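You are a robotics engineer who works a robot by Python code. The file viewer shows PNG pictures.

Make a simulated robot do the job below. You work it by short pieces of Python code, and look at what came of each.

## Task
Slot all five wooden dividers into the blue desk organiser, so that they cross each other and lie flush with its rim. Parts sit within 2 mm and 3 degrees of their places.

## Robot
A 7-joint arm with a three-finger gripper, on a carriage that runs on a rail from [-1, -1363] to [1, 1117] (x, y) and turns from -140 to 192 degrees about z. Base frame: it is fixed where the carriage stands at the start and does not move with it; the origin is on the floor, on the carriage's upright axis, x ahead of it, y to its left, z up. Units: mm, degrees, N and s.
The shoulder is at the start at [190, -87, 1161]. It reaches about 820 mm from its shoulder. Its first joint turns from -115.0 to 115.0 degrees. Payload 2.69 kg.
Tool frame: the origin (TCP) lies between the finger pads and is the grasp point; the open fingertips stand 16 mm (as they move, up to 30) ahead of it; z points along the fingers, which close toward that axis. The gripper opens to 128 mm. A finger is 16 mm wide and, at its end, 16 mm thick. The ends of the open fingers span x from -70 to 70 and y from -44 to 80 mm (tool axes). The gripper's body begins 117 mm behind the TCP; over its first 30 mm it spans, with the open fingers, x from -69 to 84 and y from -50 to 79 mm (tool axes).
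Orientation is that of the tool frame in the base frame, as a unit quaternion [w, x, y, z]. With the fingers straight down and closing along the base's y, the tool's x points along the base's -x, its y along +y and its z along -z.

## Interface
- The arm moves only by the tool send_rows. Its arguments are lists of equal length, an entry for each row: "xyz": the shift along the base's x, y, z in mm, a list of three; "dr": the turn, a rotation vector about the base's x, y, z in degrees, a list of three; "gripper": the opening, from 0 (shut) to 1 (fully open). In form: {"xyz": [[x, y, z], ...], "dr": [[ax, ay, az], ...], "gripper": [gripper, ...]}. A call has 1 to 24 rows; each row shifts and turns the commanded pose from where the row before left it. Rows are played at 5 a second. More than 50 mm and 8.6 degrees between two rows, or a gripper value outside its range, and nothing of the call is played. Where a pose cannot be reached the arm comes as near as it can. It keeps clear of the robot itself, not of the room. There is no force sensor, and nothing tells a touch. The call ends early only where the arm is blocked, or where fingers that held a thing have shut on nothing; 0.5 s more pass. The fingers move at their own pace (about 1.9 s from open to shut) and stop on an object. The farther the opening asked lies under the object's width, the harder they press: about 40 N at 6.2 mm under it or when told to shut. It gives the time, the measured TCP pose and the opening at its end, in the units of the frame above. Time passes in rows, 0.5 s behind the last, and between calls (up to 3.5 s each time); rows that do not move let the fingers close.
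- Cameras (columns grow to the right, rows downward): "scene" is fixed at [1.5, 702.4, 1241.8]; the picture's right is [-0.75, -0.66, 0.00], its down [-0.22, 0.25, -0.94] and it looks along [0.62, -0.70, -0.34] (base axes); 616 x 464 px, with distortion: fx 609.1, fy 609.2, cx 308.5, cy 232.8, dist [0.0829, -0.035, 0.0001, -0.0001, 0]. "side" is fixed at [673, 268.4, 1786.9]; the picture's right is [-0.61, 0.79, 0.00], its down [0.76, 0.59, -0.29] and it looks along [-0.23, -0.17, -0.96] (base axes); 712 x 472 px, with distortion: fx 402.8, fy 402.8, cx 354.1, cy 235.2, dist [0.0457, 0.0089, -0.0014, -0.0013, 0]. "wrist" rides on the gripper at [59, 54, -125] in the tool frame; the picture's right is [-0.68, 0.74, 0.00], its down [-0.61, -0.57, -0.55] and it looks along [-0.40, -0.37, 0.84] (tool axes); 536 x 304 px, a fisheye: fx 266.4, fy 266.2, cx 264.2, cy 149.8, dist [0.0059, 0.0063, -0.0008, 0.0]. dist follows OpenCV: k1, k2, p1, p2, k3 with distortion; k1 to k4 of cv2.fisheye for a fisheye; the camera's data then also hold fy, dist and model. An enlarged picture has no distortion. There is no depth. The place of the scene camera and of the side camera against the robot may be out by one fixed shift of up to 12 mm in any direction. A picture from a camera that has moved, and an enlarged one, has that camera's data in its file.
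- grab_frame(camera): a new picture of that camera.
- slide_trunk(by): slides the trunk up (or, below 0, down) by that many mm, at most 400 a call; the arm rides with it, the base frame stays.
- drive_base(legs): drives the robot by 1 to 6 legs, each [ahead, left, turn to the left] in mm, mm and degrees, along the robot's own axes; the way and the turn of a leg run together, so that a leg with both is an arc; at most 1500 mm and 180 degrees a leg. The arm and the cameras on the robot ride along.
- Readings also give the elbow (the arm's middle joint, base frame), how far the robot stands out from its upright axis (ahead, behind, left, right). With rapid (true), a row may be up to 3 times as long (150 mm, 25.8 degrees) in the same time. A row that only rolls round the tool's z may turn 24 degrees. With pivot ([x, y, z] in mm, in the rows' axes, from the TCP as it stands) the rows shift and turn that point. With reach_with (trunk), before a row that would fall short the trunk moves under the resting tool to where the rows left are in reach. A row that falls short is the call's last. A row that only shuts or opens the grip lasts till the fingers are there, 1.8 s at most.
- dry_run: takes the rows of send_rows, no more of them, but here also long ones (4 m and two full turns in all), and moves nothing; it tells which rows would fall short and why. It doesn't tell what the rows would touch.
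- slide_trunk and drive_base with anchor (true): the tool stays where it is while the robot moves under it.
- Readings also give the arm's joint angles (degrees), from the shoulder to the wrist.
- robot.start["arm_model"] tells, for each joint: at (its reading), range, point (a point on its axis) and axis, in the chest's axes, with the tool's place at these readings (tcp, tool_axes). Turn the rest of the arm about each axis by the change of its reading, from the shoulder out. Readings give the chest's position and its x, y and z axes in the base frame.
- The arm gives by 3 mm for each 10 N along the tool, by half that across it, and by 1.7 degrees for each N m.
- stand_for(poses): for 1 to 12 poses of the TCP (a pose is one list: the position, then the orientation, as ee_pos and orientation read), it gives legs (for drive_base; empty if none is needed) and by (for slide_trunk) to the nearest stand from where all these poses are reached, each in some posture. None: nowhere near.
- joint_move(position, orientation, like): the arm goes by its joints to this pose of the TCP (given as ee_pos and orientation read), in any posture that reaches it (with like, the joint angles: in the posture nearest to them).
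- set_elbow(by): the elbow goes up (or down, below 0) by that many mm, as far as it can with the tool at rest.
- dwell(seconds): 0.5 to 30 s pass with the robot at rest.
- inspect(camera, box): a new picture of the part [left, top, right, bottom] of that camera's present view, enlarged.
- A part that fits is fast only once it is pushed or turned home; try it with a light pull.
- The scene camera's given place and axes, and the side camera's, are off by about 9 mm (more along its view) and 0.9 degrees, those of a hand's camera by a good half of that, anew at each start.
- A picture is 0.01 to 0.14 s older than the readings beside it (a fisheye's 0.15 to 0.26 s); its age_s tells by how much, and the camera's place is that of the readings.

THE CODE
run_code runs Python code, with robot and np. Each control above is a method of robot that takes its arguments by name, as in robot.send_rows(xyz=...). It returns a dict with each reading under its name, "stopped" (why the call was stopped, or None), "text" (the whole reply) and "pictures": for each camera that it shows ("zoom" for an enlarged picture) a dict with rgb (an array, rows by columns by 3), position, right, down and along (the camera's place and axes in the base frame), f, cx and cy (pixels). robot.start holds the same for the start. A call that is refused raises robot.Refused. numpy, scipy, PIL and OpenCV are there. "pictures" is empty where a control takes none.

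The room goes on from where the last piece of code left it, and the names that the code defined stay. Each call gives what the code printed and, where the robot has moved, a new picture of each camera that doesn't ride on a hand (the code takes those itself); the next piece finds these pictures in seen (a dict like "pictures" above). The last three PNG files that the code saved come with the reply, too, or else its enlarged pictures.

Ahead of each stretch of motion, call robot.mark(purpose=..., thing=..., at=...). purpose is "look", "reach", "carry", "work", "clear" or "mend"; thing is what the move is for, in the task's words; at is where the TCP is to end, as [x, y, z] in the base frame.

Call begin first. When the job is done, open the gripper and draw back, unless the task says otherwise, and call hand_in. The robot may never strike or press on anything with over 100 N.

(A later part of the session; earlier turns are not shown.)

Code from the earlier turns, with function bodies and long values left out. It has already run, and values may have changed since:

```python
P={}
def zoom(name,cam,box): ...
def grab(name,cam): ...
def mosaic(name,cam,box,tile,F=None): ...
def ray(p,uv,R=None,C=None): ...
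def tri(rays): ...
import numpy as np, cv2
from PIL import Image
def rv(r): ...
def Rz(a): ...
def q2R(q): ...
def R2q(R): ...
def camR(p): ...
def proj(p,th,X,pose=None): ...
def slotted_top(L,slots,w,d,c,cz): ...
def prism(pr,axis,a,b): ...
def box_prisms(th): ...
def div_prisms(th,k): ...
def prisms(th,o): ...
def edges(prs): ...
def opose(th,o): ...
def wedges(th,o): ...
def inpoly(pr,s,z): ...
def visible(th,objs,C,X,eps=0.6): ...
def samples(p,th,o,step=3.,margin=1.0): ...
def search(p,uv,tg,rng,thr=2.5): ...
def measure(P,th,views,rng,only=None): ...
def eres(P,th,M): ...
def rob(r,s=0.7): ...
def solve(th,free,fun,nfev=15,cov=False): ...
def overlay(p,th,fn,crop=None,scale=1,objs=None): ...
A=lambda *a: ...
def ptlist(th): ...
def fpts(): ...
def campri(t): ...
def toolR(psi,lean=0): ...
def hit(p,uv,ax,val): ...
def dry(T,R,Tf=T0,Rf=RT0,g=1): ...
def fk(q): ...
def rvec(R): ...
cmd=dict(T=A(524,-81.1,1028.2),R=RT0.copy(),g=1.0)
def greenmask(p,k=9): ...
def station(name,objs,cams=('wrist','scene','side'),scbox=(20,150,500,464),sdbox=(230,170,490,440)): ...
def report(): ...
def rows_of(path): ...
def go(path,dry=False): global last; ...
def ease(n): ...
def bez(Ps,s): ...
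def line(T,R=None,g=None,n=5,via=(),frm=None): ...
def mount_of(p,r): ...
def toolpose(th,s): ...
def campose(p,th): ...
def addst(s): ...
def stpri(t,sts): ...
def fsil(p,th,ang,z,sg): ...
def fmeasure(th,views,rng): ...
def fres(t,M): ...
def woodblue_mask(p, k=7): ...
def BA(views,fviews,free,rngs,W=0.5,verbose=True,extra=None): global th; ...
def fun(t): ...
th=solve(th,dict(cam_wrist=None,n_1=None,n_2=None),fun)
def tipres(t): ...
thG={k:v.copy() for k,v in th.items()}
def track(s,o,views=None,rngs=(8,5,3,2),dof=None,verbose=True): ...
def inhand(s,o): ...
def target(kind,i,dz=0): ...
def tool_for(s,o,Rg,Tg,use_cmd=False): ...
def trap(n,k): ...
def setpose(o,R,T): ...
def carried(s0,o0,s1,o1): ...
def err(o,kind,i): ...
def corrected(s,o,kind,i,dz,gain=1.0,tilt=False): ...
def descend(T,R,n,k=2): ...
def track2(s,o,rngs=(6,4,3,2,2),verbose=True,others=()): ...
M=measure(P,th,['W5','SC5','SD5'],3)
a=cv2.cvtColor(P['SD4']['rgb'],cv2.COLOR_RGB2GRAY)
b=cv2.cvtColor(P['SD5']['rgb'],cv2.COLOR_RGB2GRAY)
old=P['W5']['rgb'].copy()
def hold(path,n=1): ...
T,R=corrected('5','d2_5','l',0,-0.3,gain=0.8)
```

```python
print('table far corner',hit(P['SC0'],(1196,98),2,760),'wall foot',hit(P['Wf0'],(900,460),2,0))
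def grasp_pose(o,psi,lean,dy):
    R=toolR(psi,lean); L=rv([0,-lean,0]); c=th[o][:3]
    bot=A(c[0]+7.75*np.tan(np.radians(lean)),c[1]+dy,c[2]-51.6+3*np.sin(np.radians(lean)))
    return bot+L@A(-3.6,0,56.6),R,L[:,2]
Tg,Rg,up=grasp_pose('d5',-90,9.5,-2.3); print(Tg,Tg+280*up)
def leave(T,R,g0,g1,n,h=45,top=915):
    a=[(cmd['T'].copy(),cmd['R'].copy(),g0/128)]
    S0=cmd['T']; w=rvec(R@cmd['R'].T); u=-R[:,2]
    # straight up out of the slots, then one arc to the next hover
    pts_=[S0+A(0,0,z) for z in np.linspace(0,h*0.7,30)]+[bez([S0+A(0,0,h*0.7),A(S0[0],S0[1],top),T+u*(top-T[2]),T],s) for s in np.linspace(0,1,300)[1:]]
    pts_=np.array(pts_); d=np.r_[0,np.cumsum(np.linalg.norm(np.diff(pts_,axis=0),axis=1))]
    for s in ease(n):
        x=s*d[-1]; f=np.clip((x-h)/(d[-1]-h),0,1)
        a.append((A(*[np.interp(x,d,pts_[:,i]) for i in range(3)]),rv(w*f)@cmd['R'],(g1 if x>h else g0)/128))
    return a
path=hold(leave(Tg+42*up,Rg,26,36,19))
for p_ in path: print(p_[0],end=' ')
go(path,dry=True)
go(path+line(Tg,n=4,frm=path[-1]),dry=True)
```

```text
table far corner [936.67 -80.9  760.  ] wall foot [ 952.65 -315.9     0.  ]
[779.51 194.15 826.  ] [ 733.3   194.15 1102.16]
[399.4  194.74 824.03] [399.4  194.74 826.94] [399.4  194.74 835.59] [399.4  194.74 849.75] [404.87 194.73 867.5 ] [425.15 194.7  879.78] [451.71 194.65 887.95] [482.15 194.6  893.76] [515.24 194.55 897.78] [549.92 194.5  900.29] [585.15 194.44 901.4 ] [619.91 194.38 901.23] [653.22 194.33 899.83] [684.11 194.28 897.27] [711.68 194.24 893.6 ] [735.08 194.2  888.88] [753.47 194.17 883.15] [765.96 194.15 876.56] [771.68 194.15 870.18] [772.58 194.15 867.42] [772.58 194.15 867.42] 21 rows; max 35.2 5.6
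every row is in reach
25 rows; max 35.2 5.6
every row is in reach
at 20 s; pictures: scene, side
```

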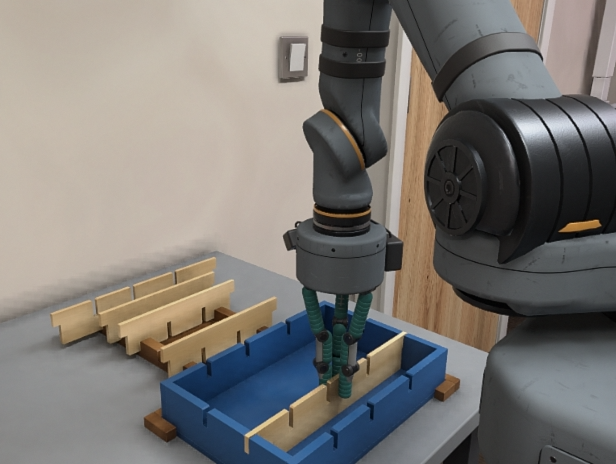

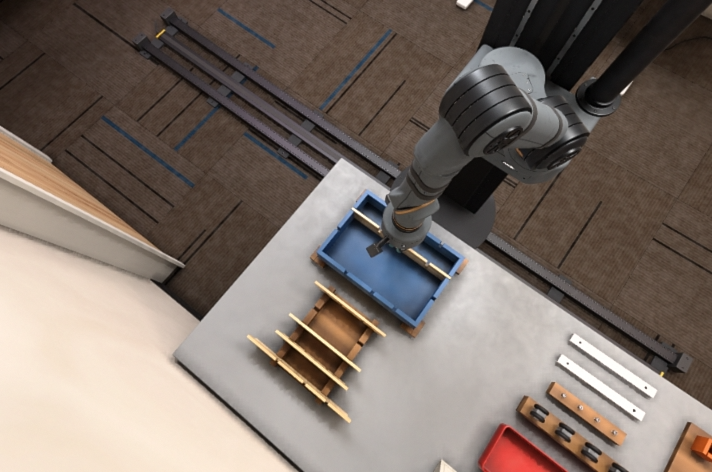

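```python
def release(thing,g=26,h=44):
    robot.mark(purpose='clear',thing=thing,at=[float(v) for v in cmd['T']+A(0,0,h)])
    go([(cmd['T'].copy(),cmd['R'].copy(),g/128)]+line(cmd['T']+A(0,0,h),g=g/128,n=4))
def arc(T,R,g,n,rise=25):
    return line(T,R,g/128,n=n,via=[cmd['T']+(T-cmd['T'])*0.15+A(0,0,rise),T-(T-cmd['T'])*0.1-R[:,2]*rise])
release('first long wooden divider')
robot.mark(purpose='reach',thing='second long wooden divider',at=[float(v) for v in Tg])
go(hold(arc(Tg+42*up,Rg,36,15)))
th['d2_f']=th['d2_6'].copy()
station('7',['box','d1','d2_f','d3','d4','d5']); addst('7')
track('7','d2_f',rngs=(10,8,5,3,2)); err('d2_f','l',0)
overlay(P['W7'],th,'a.png',scale=0.5); overlay(P['SC7'],th,'b.png',crop=[100,300,1500,1400],scale=0.7)
```

```text
stopped None t 21.6 grip 26.1 q [-48.6, 74.9, 27.9, 136.1, -5.4, 18.5, 120.1] chest [-0.7, 193.6, 1125.5]
 cmd [399.4  194.74 868.03] ee-cmd [-0.7  -0.44  0.77] [-0.14  0.08 -0.19] fk-cmd [-0.69 -1.07  0.46] [-0.18  0.1  -0.19]
Traceback (most recent call last):
  File "code26", line 9, in <module>
    go(hold(arc(Tg+42*up,Rg,36,15)))
    ~~^^^^^^^^^^^^^^^^^^^^^^^^^^^^^^
  File "code10", line 41, in go
    last=robot.send_rows(xyz=xyz,dr=dr,gripper=g)
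Refused: row 8 steps farther than a row can; nothing moved
at 22 s; pictures: scene, side
```

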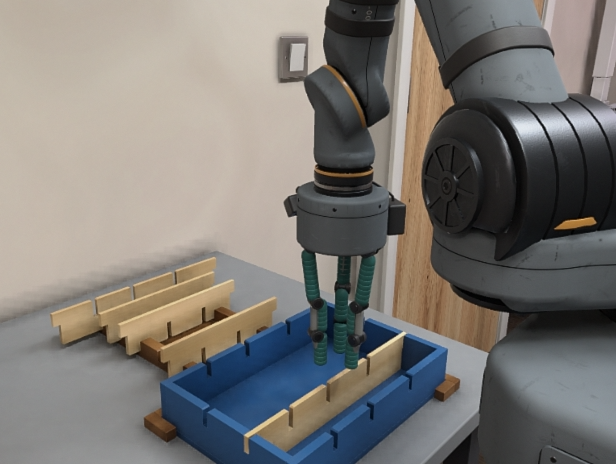

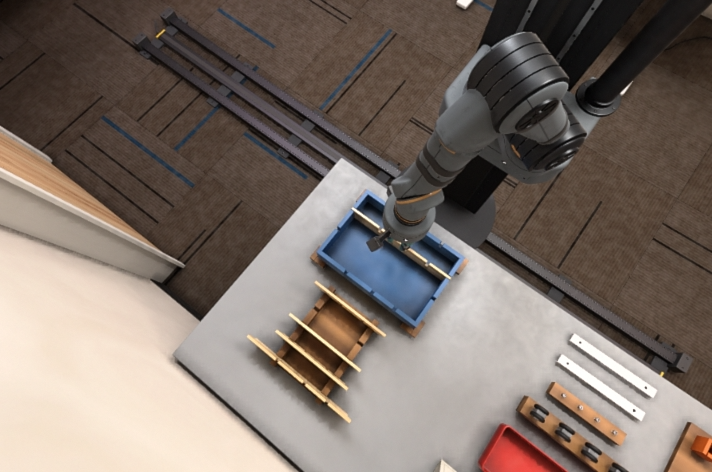

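```python
def arc(T,R,g,n,rise=25):
    return line(T,R,g/128,n=n,via=[cmd['T']+(T-cmd['T'])*0.28+A(0,0,rise),T-(T-cmd['T'])*0.2-R[:,2]*rise])
robot.mark(purpose='reach',thing='second long wooden divider',at=[float(v) for v in Tg])
go(hold(arc(Tg+42*up,Rg,36,17)))
th['d2_f']=th['d2_6'].copy()
station('7',['box','d1','d2_f','d3','d4','d5']); addst('7')
track('7','d2_f',rngs=(10,8,5,3,2)); err('d2_f','l',0)
overlay(P['W7'],th,'a.png',scale=0.5); overlay(P['SC7'],th,'b.png',crop=[100,300,1500,1400],scale=0.7)
```

```text
stopped None t 25.4 grip 35.8 q [-8.9, 11.5, 69.5, 41.2, -19.1, 70.4, 68.0] chest [-0.5, 193.5, 1125.5]
 cmd [772.58 194.15 867.42] ee-cmd [ 0.42 -0.55 -0.22] [-0.23  0.01 -0.18] fk-cmd [-0.93 -0.34 -0.12] [-0.11  0.09 -0.19]
W7 1631 med 0.31 in 0.90 | SC7 2794 med 0.23 in 0.94 | SD7 2378 med 0.21 in 0.84 | 
[('W7', 54, 0.41), ('SC7', 48, 2.07)]
n_7 [-0.55  0.17  0.85 -0.2   0.13 -0.17 26.35] [0.03 0.05 0.07 0.02 0.01 0.01 0.09]
d2_f [395.71 196.92 820.01  -0.    -0.21  -0.14] [0.04 0.06 0.04 0.03 0.07 0.02]
d2_f top centre [-0.01  0.3  -0.03] rot [-0.   -0.21 -0.12]
    ear+ [ 0.36  0.3  -0.04]
    ear- [-0.23  0.3  -0.02]
    bottom [ 0.18  0.3  -0.03]
at 25 s; pictures: scene, side, a.png, b.png
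```

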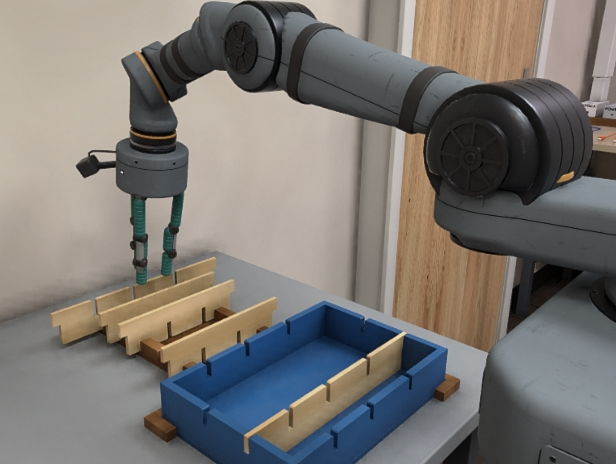

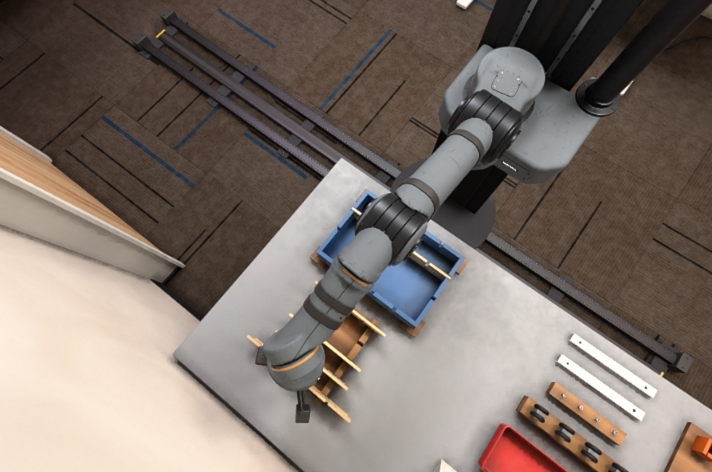

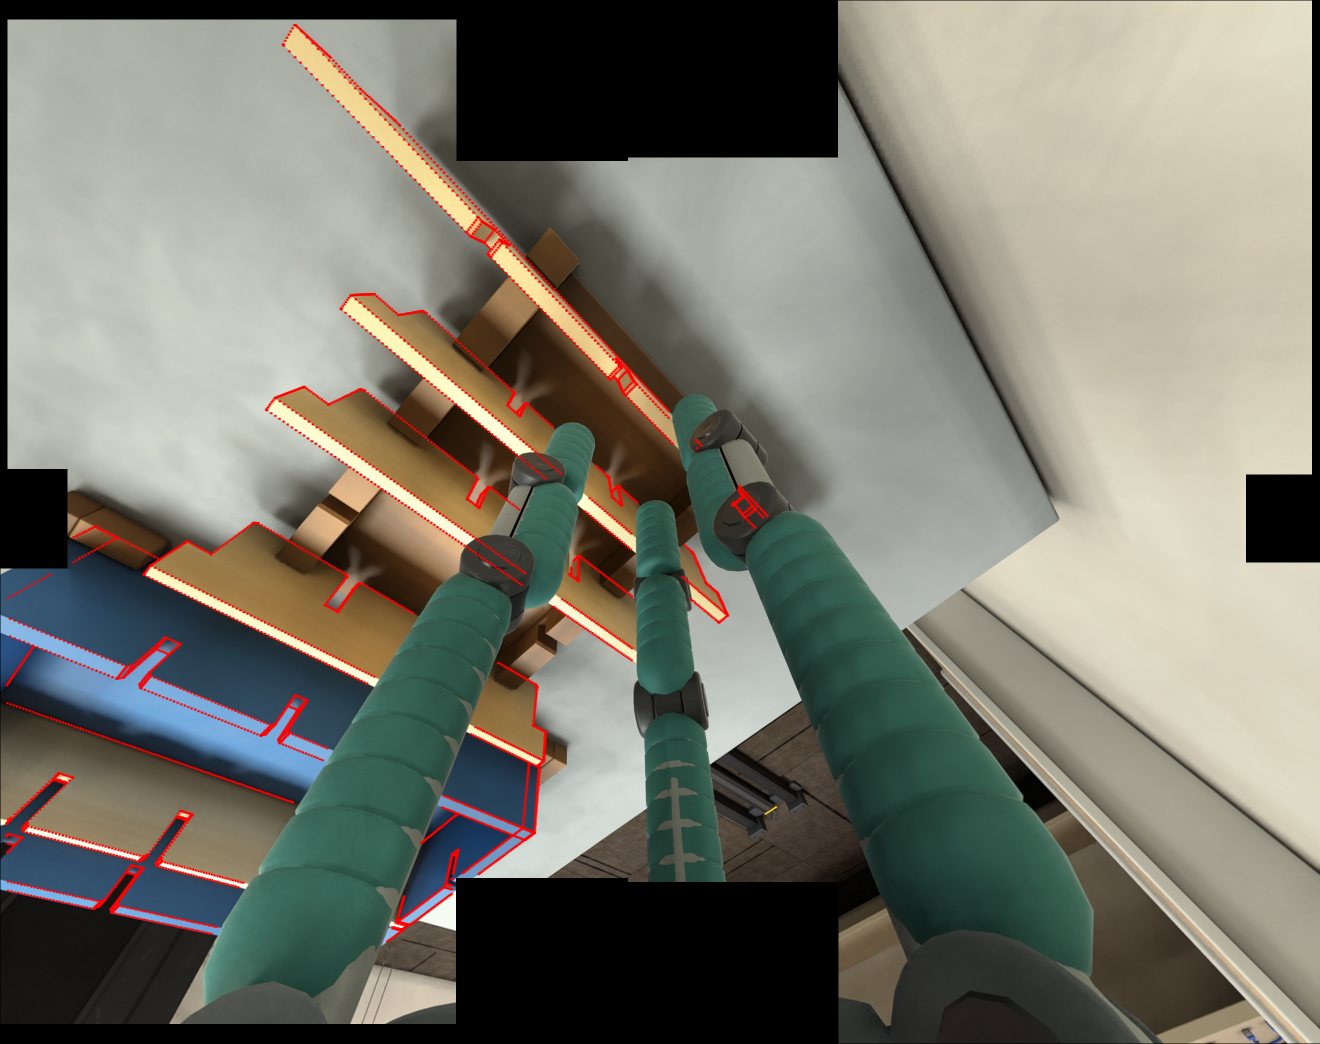

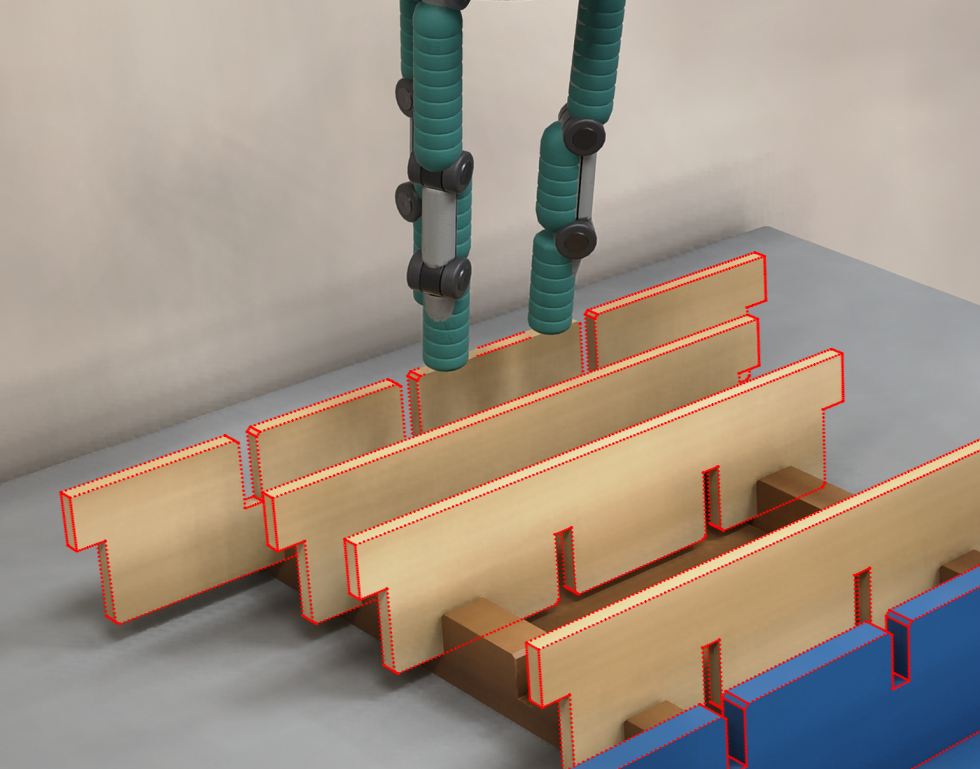

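```python
Tg2=Tg+A(0.4,-0.2,-0.4)
robot.mark(purpose='reach',thing='second long wooden divider',at=[float(v) for v in Tg2])
path=line(Tg2,n=6)
path+=[(Tg2,Rg,g/128) for g in(36,29,22,15,0)]
go(hold(path))
station('8',['box','d1','d2_f','d3','d4','d5_8']); addst('8')
def nominal_in_hand(o,s,o0,lean,dy):
    Rt,Tt=toolpose(th,s); L=rv([0,-lean,0]); setpose(o,L@Rz(th[o0][5]),Tt+L@A(3.6,-dy,-5))
nominal_in_hand('d5_8','8','d5',9.5,-2.3)
track('8','d5_8',rngs=(12,8,5,3,2))
def inhand(s,o,psi=-90):
    Rt,Tt=toolpose(th,s); R,T=opose(th,o); G=Rt@toolR(psi).T
    return G.T@(T-Tt),rvec(G.T@R@Rz(0 if (G.T@R)[0,0]>0 else 180))
print(inhand('8','d5_8'))
overlay(P['W8'],th,'a.png',crop=[200,0,1900,1500],scale=0.6); overlay(P['SC8'],th,'b.png',crop=[100,500,1400,1300],scale=0.8)
```

```text
stopped None t 28.9 grip 13.2 q [-6.1, 7.9, 78.0, 32.3, -19.5, 71.2, 68.3] chest [-0.0, 194.7, 1125.2]
 cmd [779.91 193.95 825.6 ] ee-cmd [ 0.19 -0.25  0.2 ] [-0.34  0.26  0.13] fk-cmd [-0.47  0.49  0.48] [-0.13  0.35  0.1 ]
W8 1378 med 0.35 in 0.85 | SC8 2774 med 0.23 in 0.94 | SD8 2432 med 0.20 in 0.86 | 
[('W8', 37, 0.44), ('SC8', 33, 0.41)]
n_8 [ 0.65 -0.49  0.52 -0.23  0.32  0.21 14.04] [0.04 0.04 0.07 0.02 0.01 0.01 0.08]
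d5_8 [785.21 196.39 821.85  -0.01  -7.77  -0.03] [0.05 0.04 0.05 0.03 0.07 0.02]
(array([ 3.92,  2.93, -4.94]), array([ 0.18,  1.42, -0.27]))
at 29 s; pictures: scene, side, a.png, b.png
```

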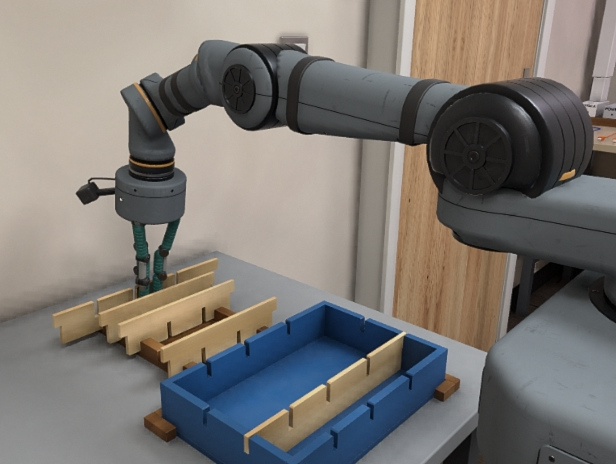

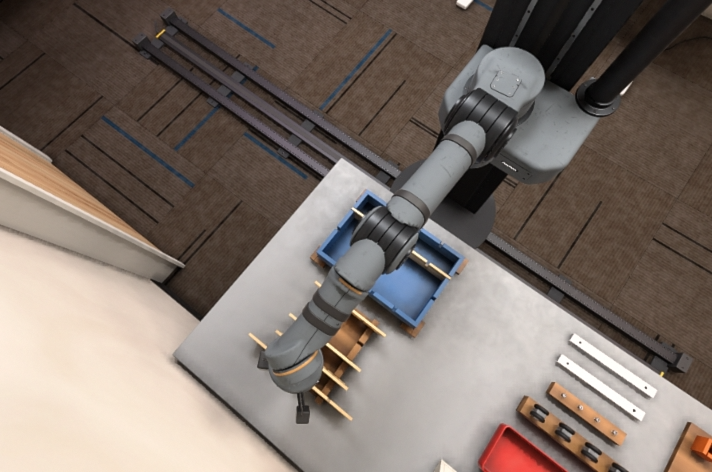

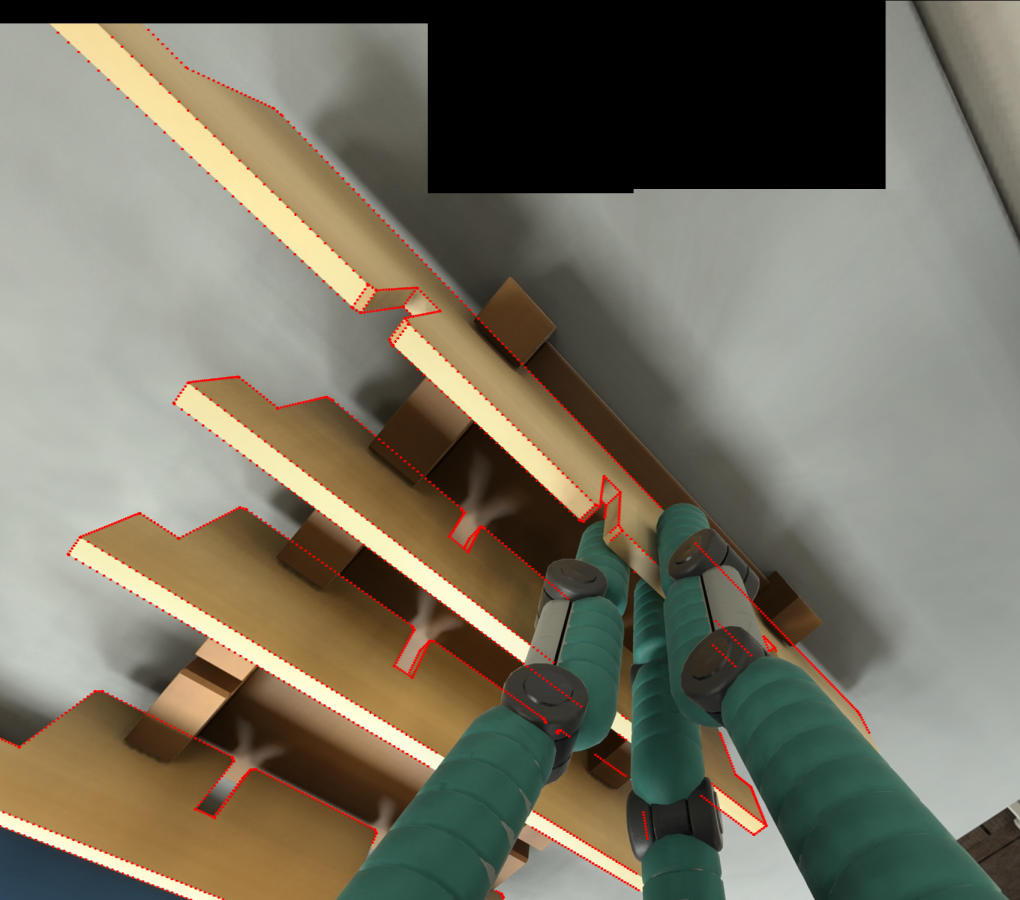

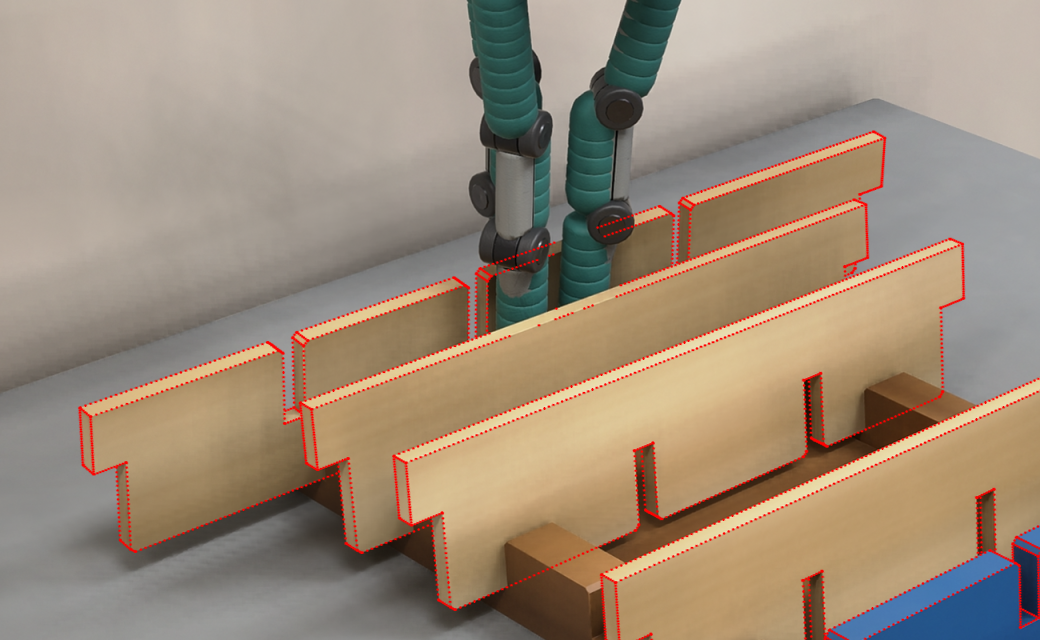

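```python
Rt_,Tt_=target('l',1,0)
robot.mark(purpose='carry',thing='second long wooden divider',at=[float(v) for v in Tt_+A(-3.6,-2.9,5)])
piv=Tg2-17*up; D=rv([0,0.85,0]); Tb=piv+D@(Tg2-piv); Rb=D@Rg; u2=rv([0,-8,0])[:,2]
lift=[(Tb+u2*s,Rb,0.0) for s in(1,3,6,11,19,30,44,57,66,70)]
go(lift,dry=True)
go(lift)
station('9',['box','d1','d2_f','d3','d4','d5_9'],cams=('scene','side')); addst('9'); carried('8','d5_8','9','d5_9')
track('9','d5_9',rngs=(10,8,5,3,2)); print(inhand('9','d5_9'))
overlay(P['SC9'],th,'b.png',crop=[100,300,1600,1400],scale=0.7)
```

```text
10 rows; max 14.0 0.8
every row is in reach
stopped None t 31.4 grip 12.9 q [-6.5, 8.4, 67.9, 38.0, -21.7, 77.4, 66.0] chest [-0.1, 192.7, 1125.3]
 cmd [770.42 193.95 894.96] ee-cmd [ 0.28 -0.55 -1.16] [-0.26  0.14  0.22] fk-cmd [-0.13 -1.36 -1.24] [-0.19  0.12  0.2 ]
SC9 2894 med 0.23 in 0.94 | SD9 2320 med 0.21 in 0.84 | 
[('SC9', 43, 0.29)]
n_9 [ 0.38 -0.58 -0.94 -0.23  0.1   0.21 13.79] [0.32 0.24 0.39 0.08 0.08 0.08 0.13]
d5_9 [774.67 196.51 889.91  -0.03  -8.58   0.17] [0.07 0.06 0.05 0.03 0.1  0.03]
(array([ 3.24,  3.15, -4.62]), array([ 0.16, -0.03, -0.07]))
at 31 s; pictures: scene, side, b.png
```

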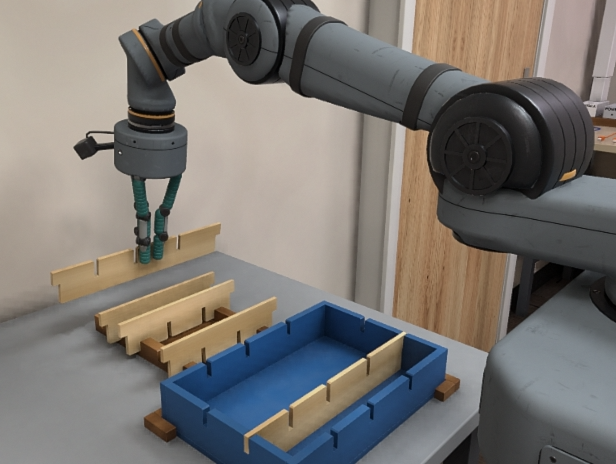

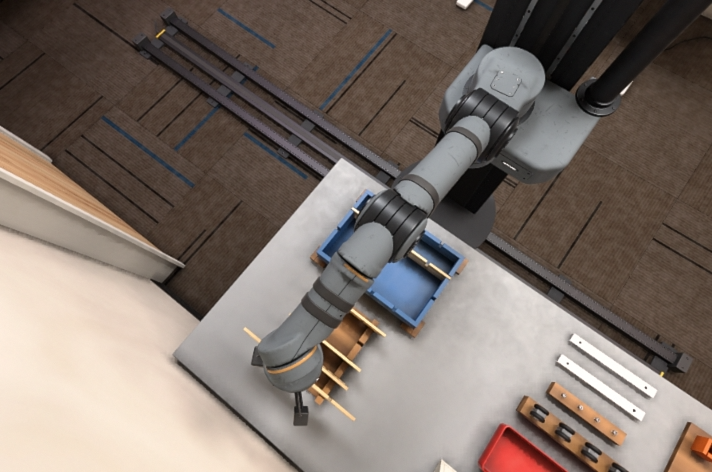

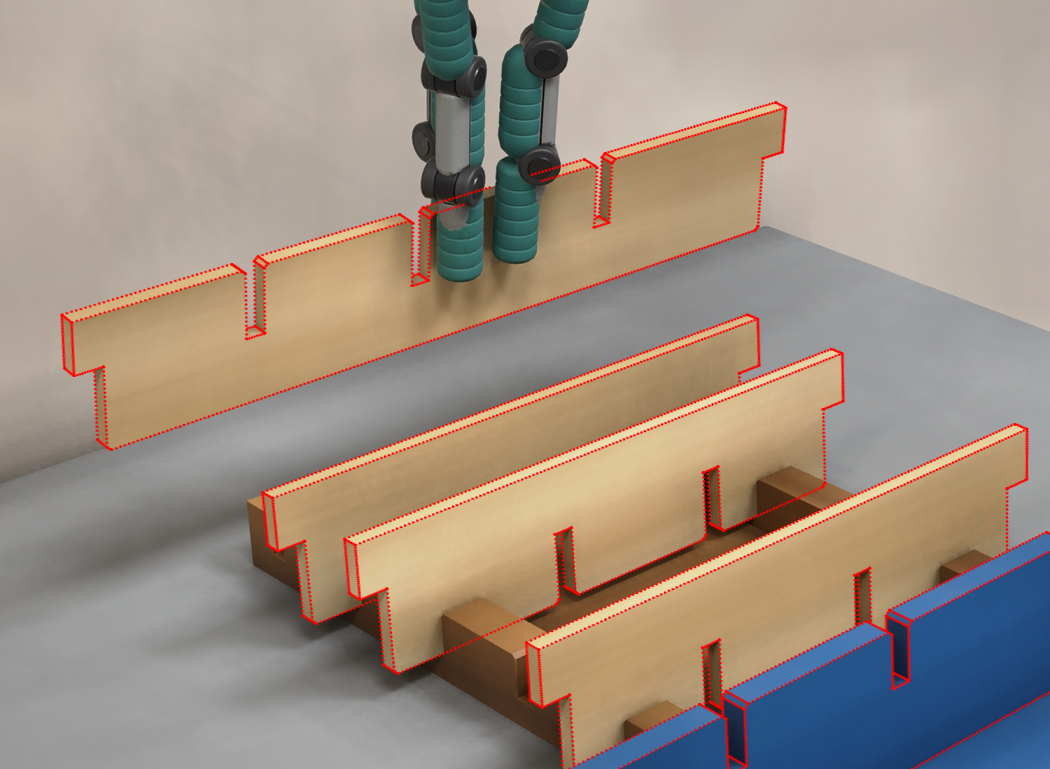

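```python
Th,Rh=tool_for('9','d5_9',*target('l',1,59)); Th=Th+A(0,0.4,-0.5); print(Th,rvec(Rh@toolR(-90).T))
robot.mark(purpose='carry',thing='second long wooden divider',at=[float(v) for v in Th-A(0,0,59)])
path=hold(arc(Th,toolR(-90),0,16,rise=20))
go(path,dry=True); go(path)
station('10',['box','d1','d2_f','d3','d4','d5_10']); addst('10'); carried('9','d5_9','10','d5_10')
track('10','d5_10'); print(inhand('10','d5_10')); err('d5_10','l',1)
track('10','d5_10',views=['SC10','SD10'],rngs=(3,2),verbose=False); err('d5_10','l',1)
overlay(P['SC10'],th,'b.png',crop=[800,700,2700,1920],scale=0.7)
```

```text
[457.39 193.85 883.17] [-0.16  0.03  0.05]
17 rows; max 35.0 0.8
every row is in reach
stopped None t 34.8 grip 12.9 q [-32.1, 49.7, 26.6, 132.0, -5.9, 24.7, 66.0] chest [-0.4, 193.0, 1126.1]
 cmd [457.39 193.85 883.17] ee-cmd [ 0.61 -0.15  0.23] [ 0.08 -0.08 -0.16] fk-cmd [ 0.34 -0.98 -0.23] [ 0.11 -0.08 -0.17]
W10 1550 med 0.26 in 0.88 | SC10 2429 med 0.23 in 0.90 | SD10 2736 med 0.18 in 0.86 | 
[('W10', 35, 0.48), ('SC10', 16, 3.09)]
n_10 [ 2.15 -0.25 -0.15  0.05 -0.12 -0.04 13.88] [0.05 0.04 0.03 0.02 0.02 0.01 0.1 ]
d5_10 [462.39 196.71 877.87   0.02   0.07  -0.3 ] [0.05 0.05 0.04 0.02 0.07 0.02]
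(array([ 2.84,  3.12, -5.16]), array([-0.03,  0.19, -0.26]))
d5_10 top centre [ 1.76  0.13 57.83] rot [ 0.02  0.07 -0.28]
    ear+ [ 2.44  0.13 57.89]
    ear- [ 1.04  0.14 57.78]
    bottom [ 1.7   0.15 57.83]
d5_10 top centre [ 1.19  0.29 58.31] rot [ 0.22  0.09 -0.02]
    ear+ [ 1.21  0.37 58.87]
    ear- [ 1.09  0.37 57.76]
    bottom [ 1.11  0.49 58.31]
at 35 s; pictures: scene, side, b.png
```

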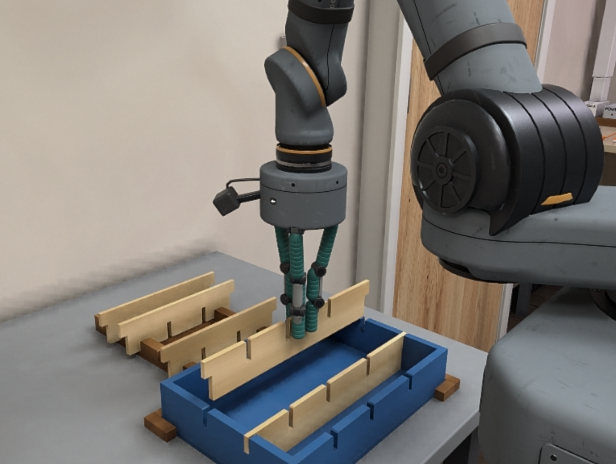

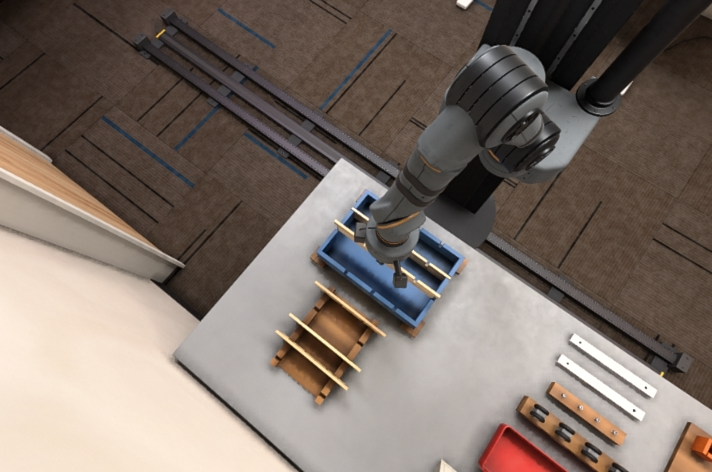

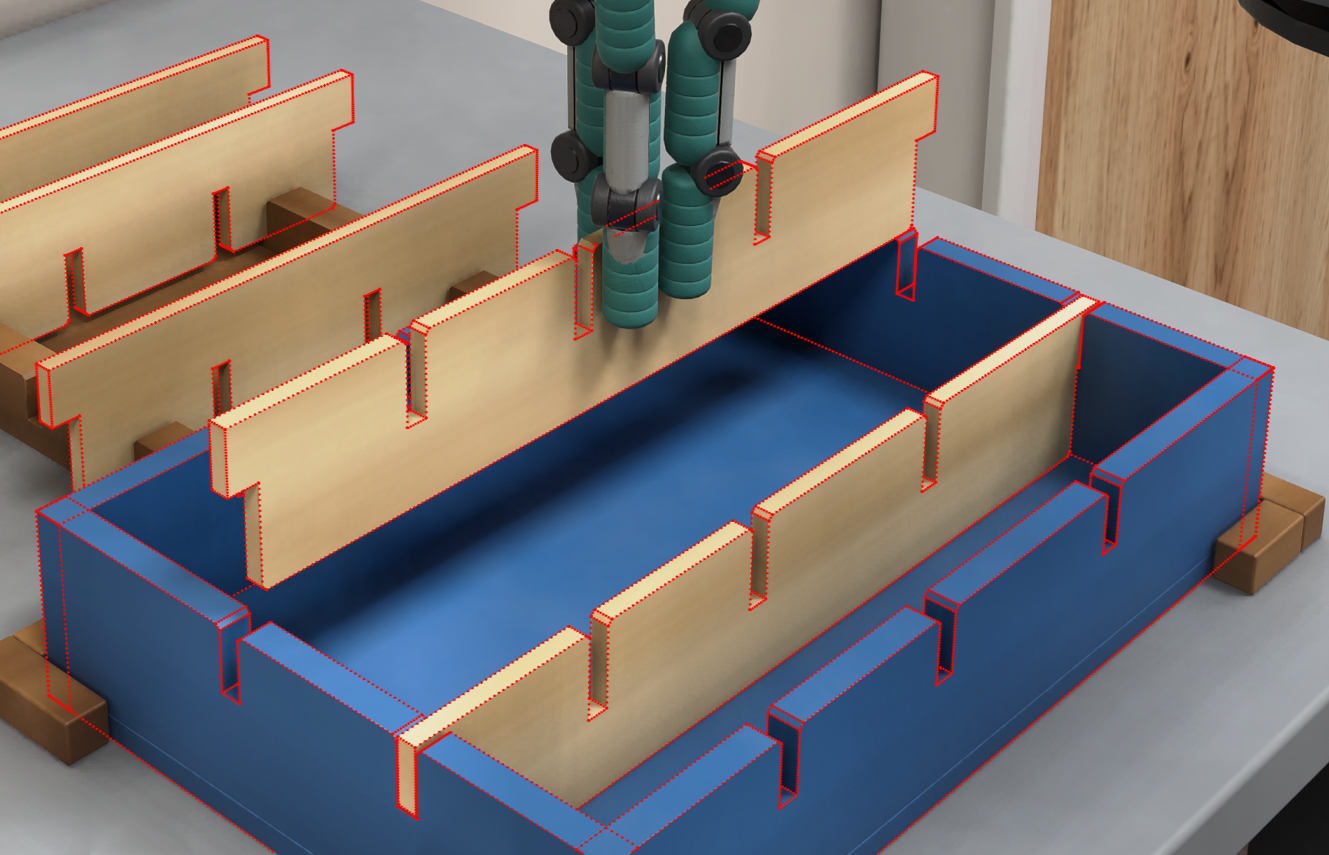

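```python
def look(s,objs,o,s0,o0,kind,i,cams=('scene','side')):
    station(s,objs+[o],cams=cams); addst(s); carried(s0,o0,s,o)
    track(s,o,views=['SC'+s,'SD'+s],verbose=False); err(o,kind,i)
    M=measure(P,th,['SC'+s,'SD'+s],3)
    print('   fit',[(m['v'],m['o'],float((abs(e)<.8).mean().round(2))) for m,e in zip(M,eres(P,th,M))])
go(hold(descend(*corrected('10','d5_10','l',1,23,gain=0.8),7)))
look('11',['box','d1','d2_f','d3','d4'],'d5_11','10','d5_10','l',1)
overlay(P['SC11'],th,'b.png',crop=[800,800,2700,1920],scale=0.6)
```

```text
stopped None t 36.7 grip 12.9 q [-33.0, 51.2, 33.6, 132.5, -3.6, 16.0, 67.4] chest [-0.2, 193.0, 1126.1]
 cmd [456.47 193.54 847.86] ee-cmd [-0.27  0.06  0.64] [ 0.16  0.   -0.02] fk-cmd [-0.28 -1.65  0.17] [ 0.08 -0.08 -0.05]
d5_11 top centre [-0.47 -0.66 23.74] rot [0.21 0.12 0.07]
    ear+ [-0.68 -0.59 24.26]
    ear- [-0.34 -0.59 23.22]
    bottom [-0.57 -0.48 23.74]
   fit [('SC11', 'box', 0.89), ('SC11', 'd1', 0.96), ('SC11', 'd2_f', 0.93), ('SC11', 'd3', 0.94), ('SC11', 'd4', 0.99), ('SC11', 'd5_11', 0.89), ('SD11', 'box', 0.87), ('SD11', 'd1', 0.91), ('SD11', 'd2_f', 0.85), ('SD11', 'd3', 0.77), ('SD11', 'd4', 0.94), ('SD11', 'd5_11', 0.83)]
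at 37 s; pictures: scene, side, b.png
```

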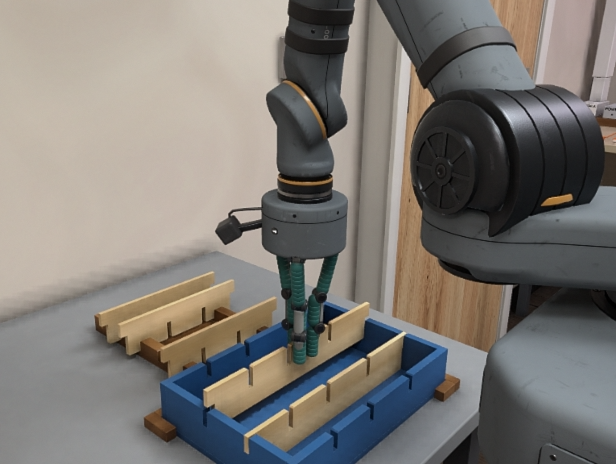

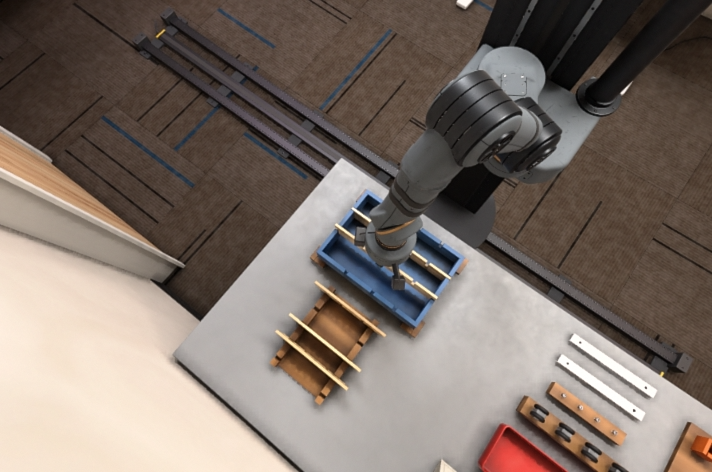

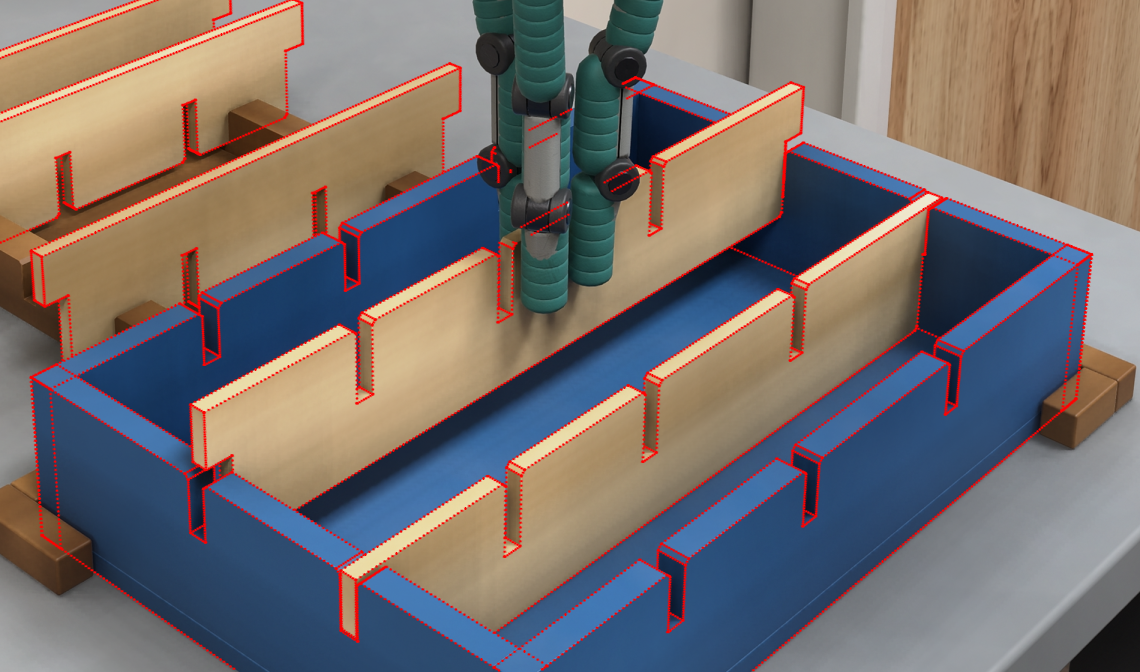

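```python
T,R=corrected('11','d5_11','l',1,-0.3,gain=1.0)
T=T+A(0,0.15,0)
robot.mark(purpose='carry',thing='second long wooden divider',at=[float(v) for v in T])
go(hold(descend(T,R,7)))
look('12',['box','d1','d2_f','d3','d4'],'d5_12','11','d5_11','l',1)
overlay(P['SC12'],th,'b.png',crop=[800,800,2700,1920],scale=0.6)
```

```text
stopped None t 38.5 grip 12.9 q [-33.9, 52.0, 38.7, 131.7, -3.3, 10.9, 69.7] chest [-0.4, 193.1, 1126.1]
 cmd [456.99 194.26 823.82] ee-cmd [-1.19 -1.06  0.98] [-0.16  0.    0.05] fk-cmd [ 0.1  -1.51  0.47] [-0.14 -0.12  0.08]
d5_12 top centre [ 0.27 -0.26 -0.09] rot [-0.03 -0.    0.04]
    ear+ [ 0.17 -0.28 -0.17]
    ear- [ 0.36 -0.28 -0.02]
    bottom [ 0.27 -0.29 -0.09]
   fit [('SC12', 'box', 0.9), ('SC12', 'd1', 0.96), ('SC12', 'd2_f', 0.92), ('SC12', 'd3', 0.94), ('SC12', 'd4', 0.99), ('SC12', 'd5_12', 0.93), ('SD12', 'box', 0.84), ('SD12', 'd1', 0.91), ('SD12', 'd2_f', 0.82), ('SD12', 'd3', 0.77), ('SD12', 'd4', 0.94), ('SD12', 'd5_12', 0.81)]
at 39 s; pictures: scene, side, b.png
```

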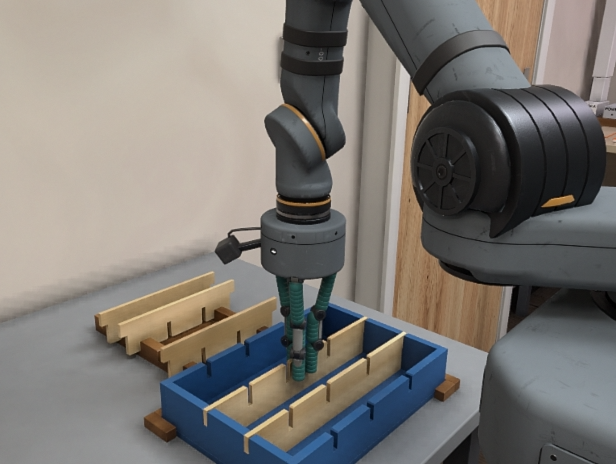

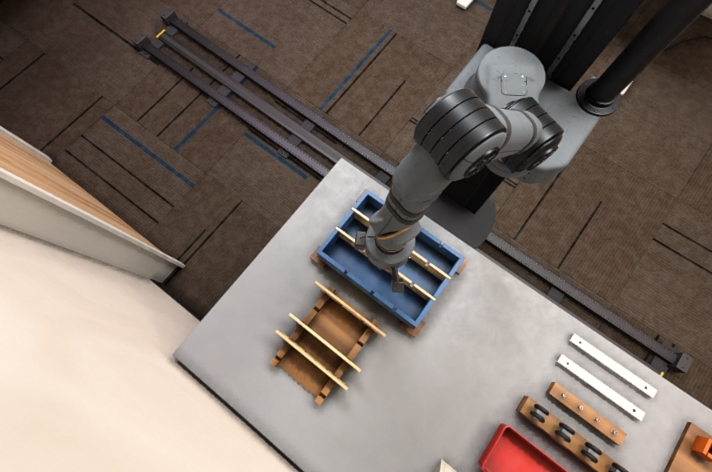

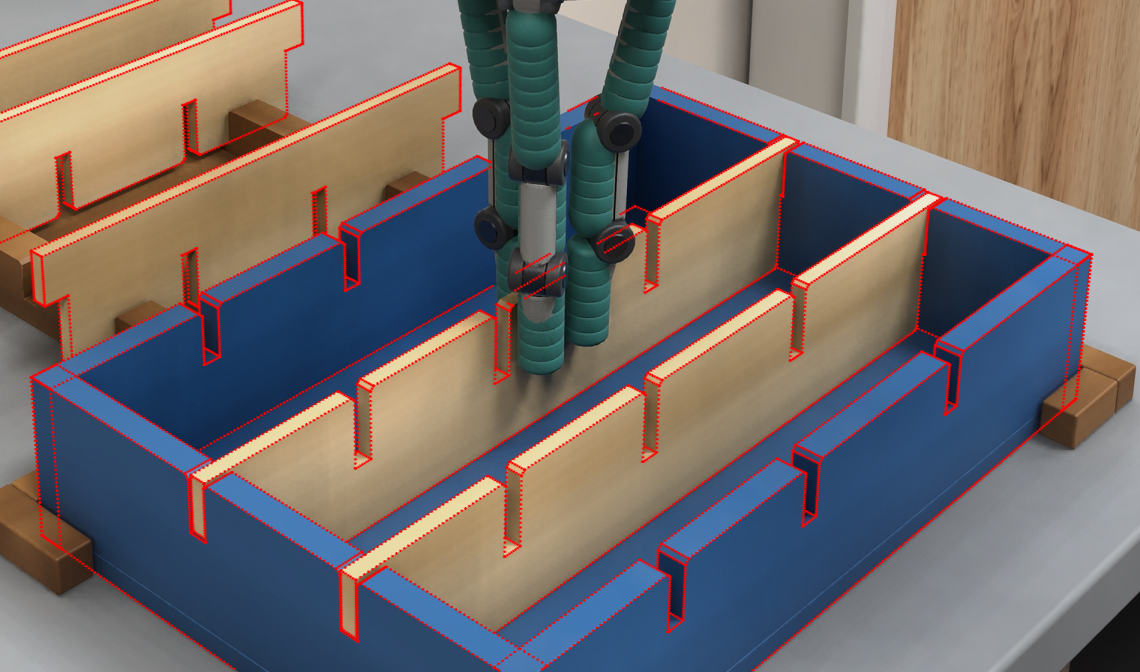

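```python
def swoop(T,R,g,n,h=36,top=885):
    S0=cmd['T']; w=rvec(R@cmd['R'].T); u=-R[:,2]
    pts_=np.array([bez([S0,A(*(S0+0.25*(T-S0))[:2],top),T+u*(top+10-T[2]),T+u*h],s) for s in np.linspace(0,1,300)]+[T+u*z for z in np.linspace(h,0,30)[1:]])
    d=np.r_[0,np.cumsum(np.linalg.norm(np.diff(pts_,axis=0),axis=1))]; a=[]
    t=np.arange(1,n+1)/n; prog=t*t*(6-8*t+3*t*t)
    k=int(np.argmax(prog*d[-1]>=d[-1]-h))
    for j,s in enumerate(prog):
        f=trap(k,1)[j] if j<k else 1
        a.append((A(*[np.interp(s*d[-1],d,pts_[:,i]) for i in range(3)]),rv(w*f)@cmd['R'],g/128))
    return a
th['d5_f']=th['d5_12'].copy()
release('second long wooden divider')
Tg,Rg,up=grasp_pose('d1',-90,0,7.5); Tg=Tg+A(0.3,0,-0.5)
robot.mark(purpose='reach',thing='first short wooden divider',at=[float(v) for v in Tg])
path=swoop(Tg,Rg,34,15); print([p_[0] for p_ in path])
go(path+[(Tg,Rg,0.0)])
station('13',['box','d1_13','d2_f','d3','d4','d5_f']); addst('13'); th['d1_13']=th['d1'].copy()
track('13',['d1_13','d5_f','d2_f']); print(inhand('13','d1_13')); err('d5_f','l',1); err('d2_f','l',0)
overlay(P['SC13'],th,'b.png',crop=[400,600,2700,1920],scale=0.6)
```

```text
stopped None t 40.3 grip 26.3 q [-32.7, 50.1, 29.4, 132.4, -5.6, 20.9, 67.6] chest [-0.2, 193.1, 1126.1]
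 cmd [456.99 194.26 867.82] ee-cmd [ 0.81 -0.06  1.48] [-0.16  0.    0.05] fk-cmd [ 0.36 -0.16  0.77] [-0.13 -0.08  0.09]
[array([461.12, 194.56, 869.69]), array([472.41, 195.35, 873.69]), array([489.04, 196.52, 877.92]), array([509.11, 197.93, 881.38]), array([530.85, 199.46, 883.45]), array([552.7 , 201.  , 883.61]), array([573.21, 202.45, 881.05]), array([590.2 , 203.64, 873.84]), array([596.05, 204.05, 859.85]), array([596.05, 204.05, 847.13]), array([596.05, 204.05, 837.72]), array([596.05, 204.05, 831.47]), array([596.05, 204.05, 827.98]), array([596.05, 204.05, 826.6 ]), array([596.05, 204.05, 826.39])]
stopped None t 44.2 grip 12.4 q [-25.8, 34.0, 50.2, 97.2, -9.9, 37.9, 72.2] chest [-0.2, 193.0, 1126.1]
 cmd [596.05 204.05 826.39] ee-cmd [ 0.65  0.65 -0.29] [-0.08  0.08 -0.16] fk-cmd [-1.08  0.01 -0.94] [-0.07  0.08 -0.01]
W13 1846 med 0.27 in 0.92 | SC13 2658 med 0.22 in 0.93 | SD13 2333 med 0.18 in 0.87 | 
[('W13', 36, 0.49), ('SC13', 46, 0.54)]
n_13 [ 0.24 -0.27  0.09 -0.18 -0.03 -0.03 14.09] [0.02 0.03 0.02 0.01 0.01 0.01 0.09]
d1_13 [599.88 196.27 822.     0.03   0.17 179.96] [0.05 0.05 0.06 0.04 0.1  0.03]
d5_f [460.88 196.17 819.96  -0.02  -0.1   -0.01] [0.04 0.04 0.03 0.02 0.07 0.02]
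d2_f [395.77 196.95 819.97  -0.01  -0.19  -0.14] [0.04 0.05 0.03 0.02 0.07 0.02]
(array([ 3.59, -7.5 , -4.5 ]), array([ 0.21,  0.2 , -0.01]))
d5_f top centre [ 0.26 -0.41 -0.07] rot [-0.02 -0.1   0.01]
    ear+ [ 0.26 -0.42 -0.13]
    ear- [ 0.32 -0.42 -0.02]
    bottom [ 0.35 -0.43 -0.07]
d2_f top centre [ 0.04  0.33 -0.07] rot [-0.01 -0.19 -0.11]
    ear+ [ 0.4   0.33 -0.1 ]
    ear- [-0.18  0.33 -0.04]
    bottom [ 0.22  0.32 -0.07]
at 44 s; pictures: scene, side, b.png
```

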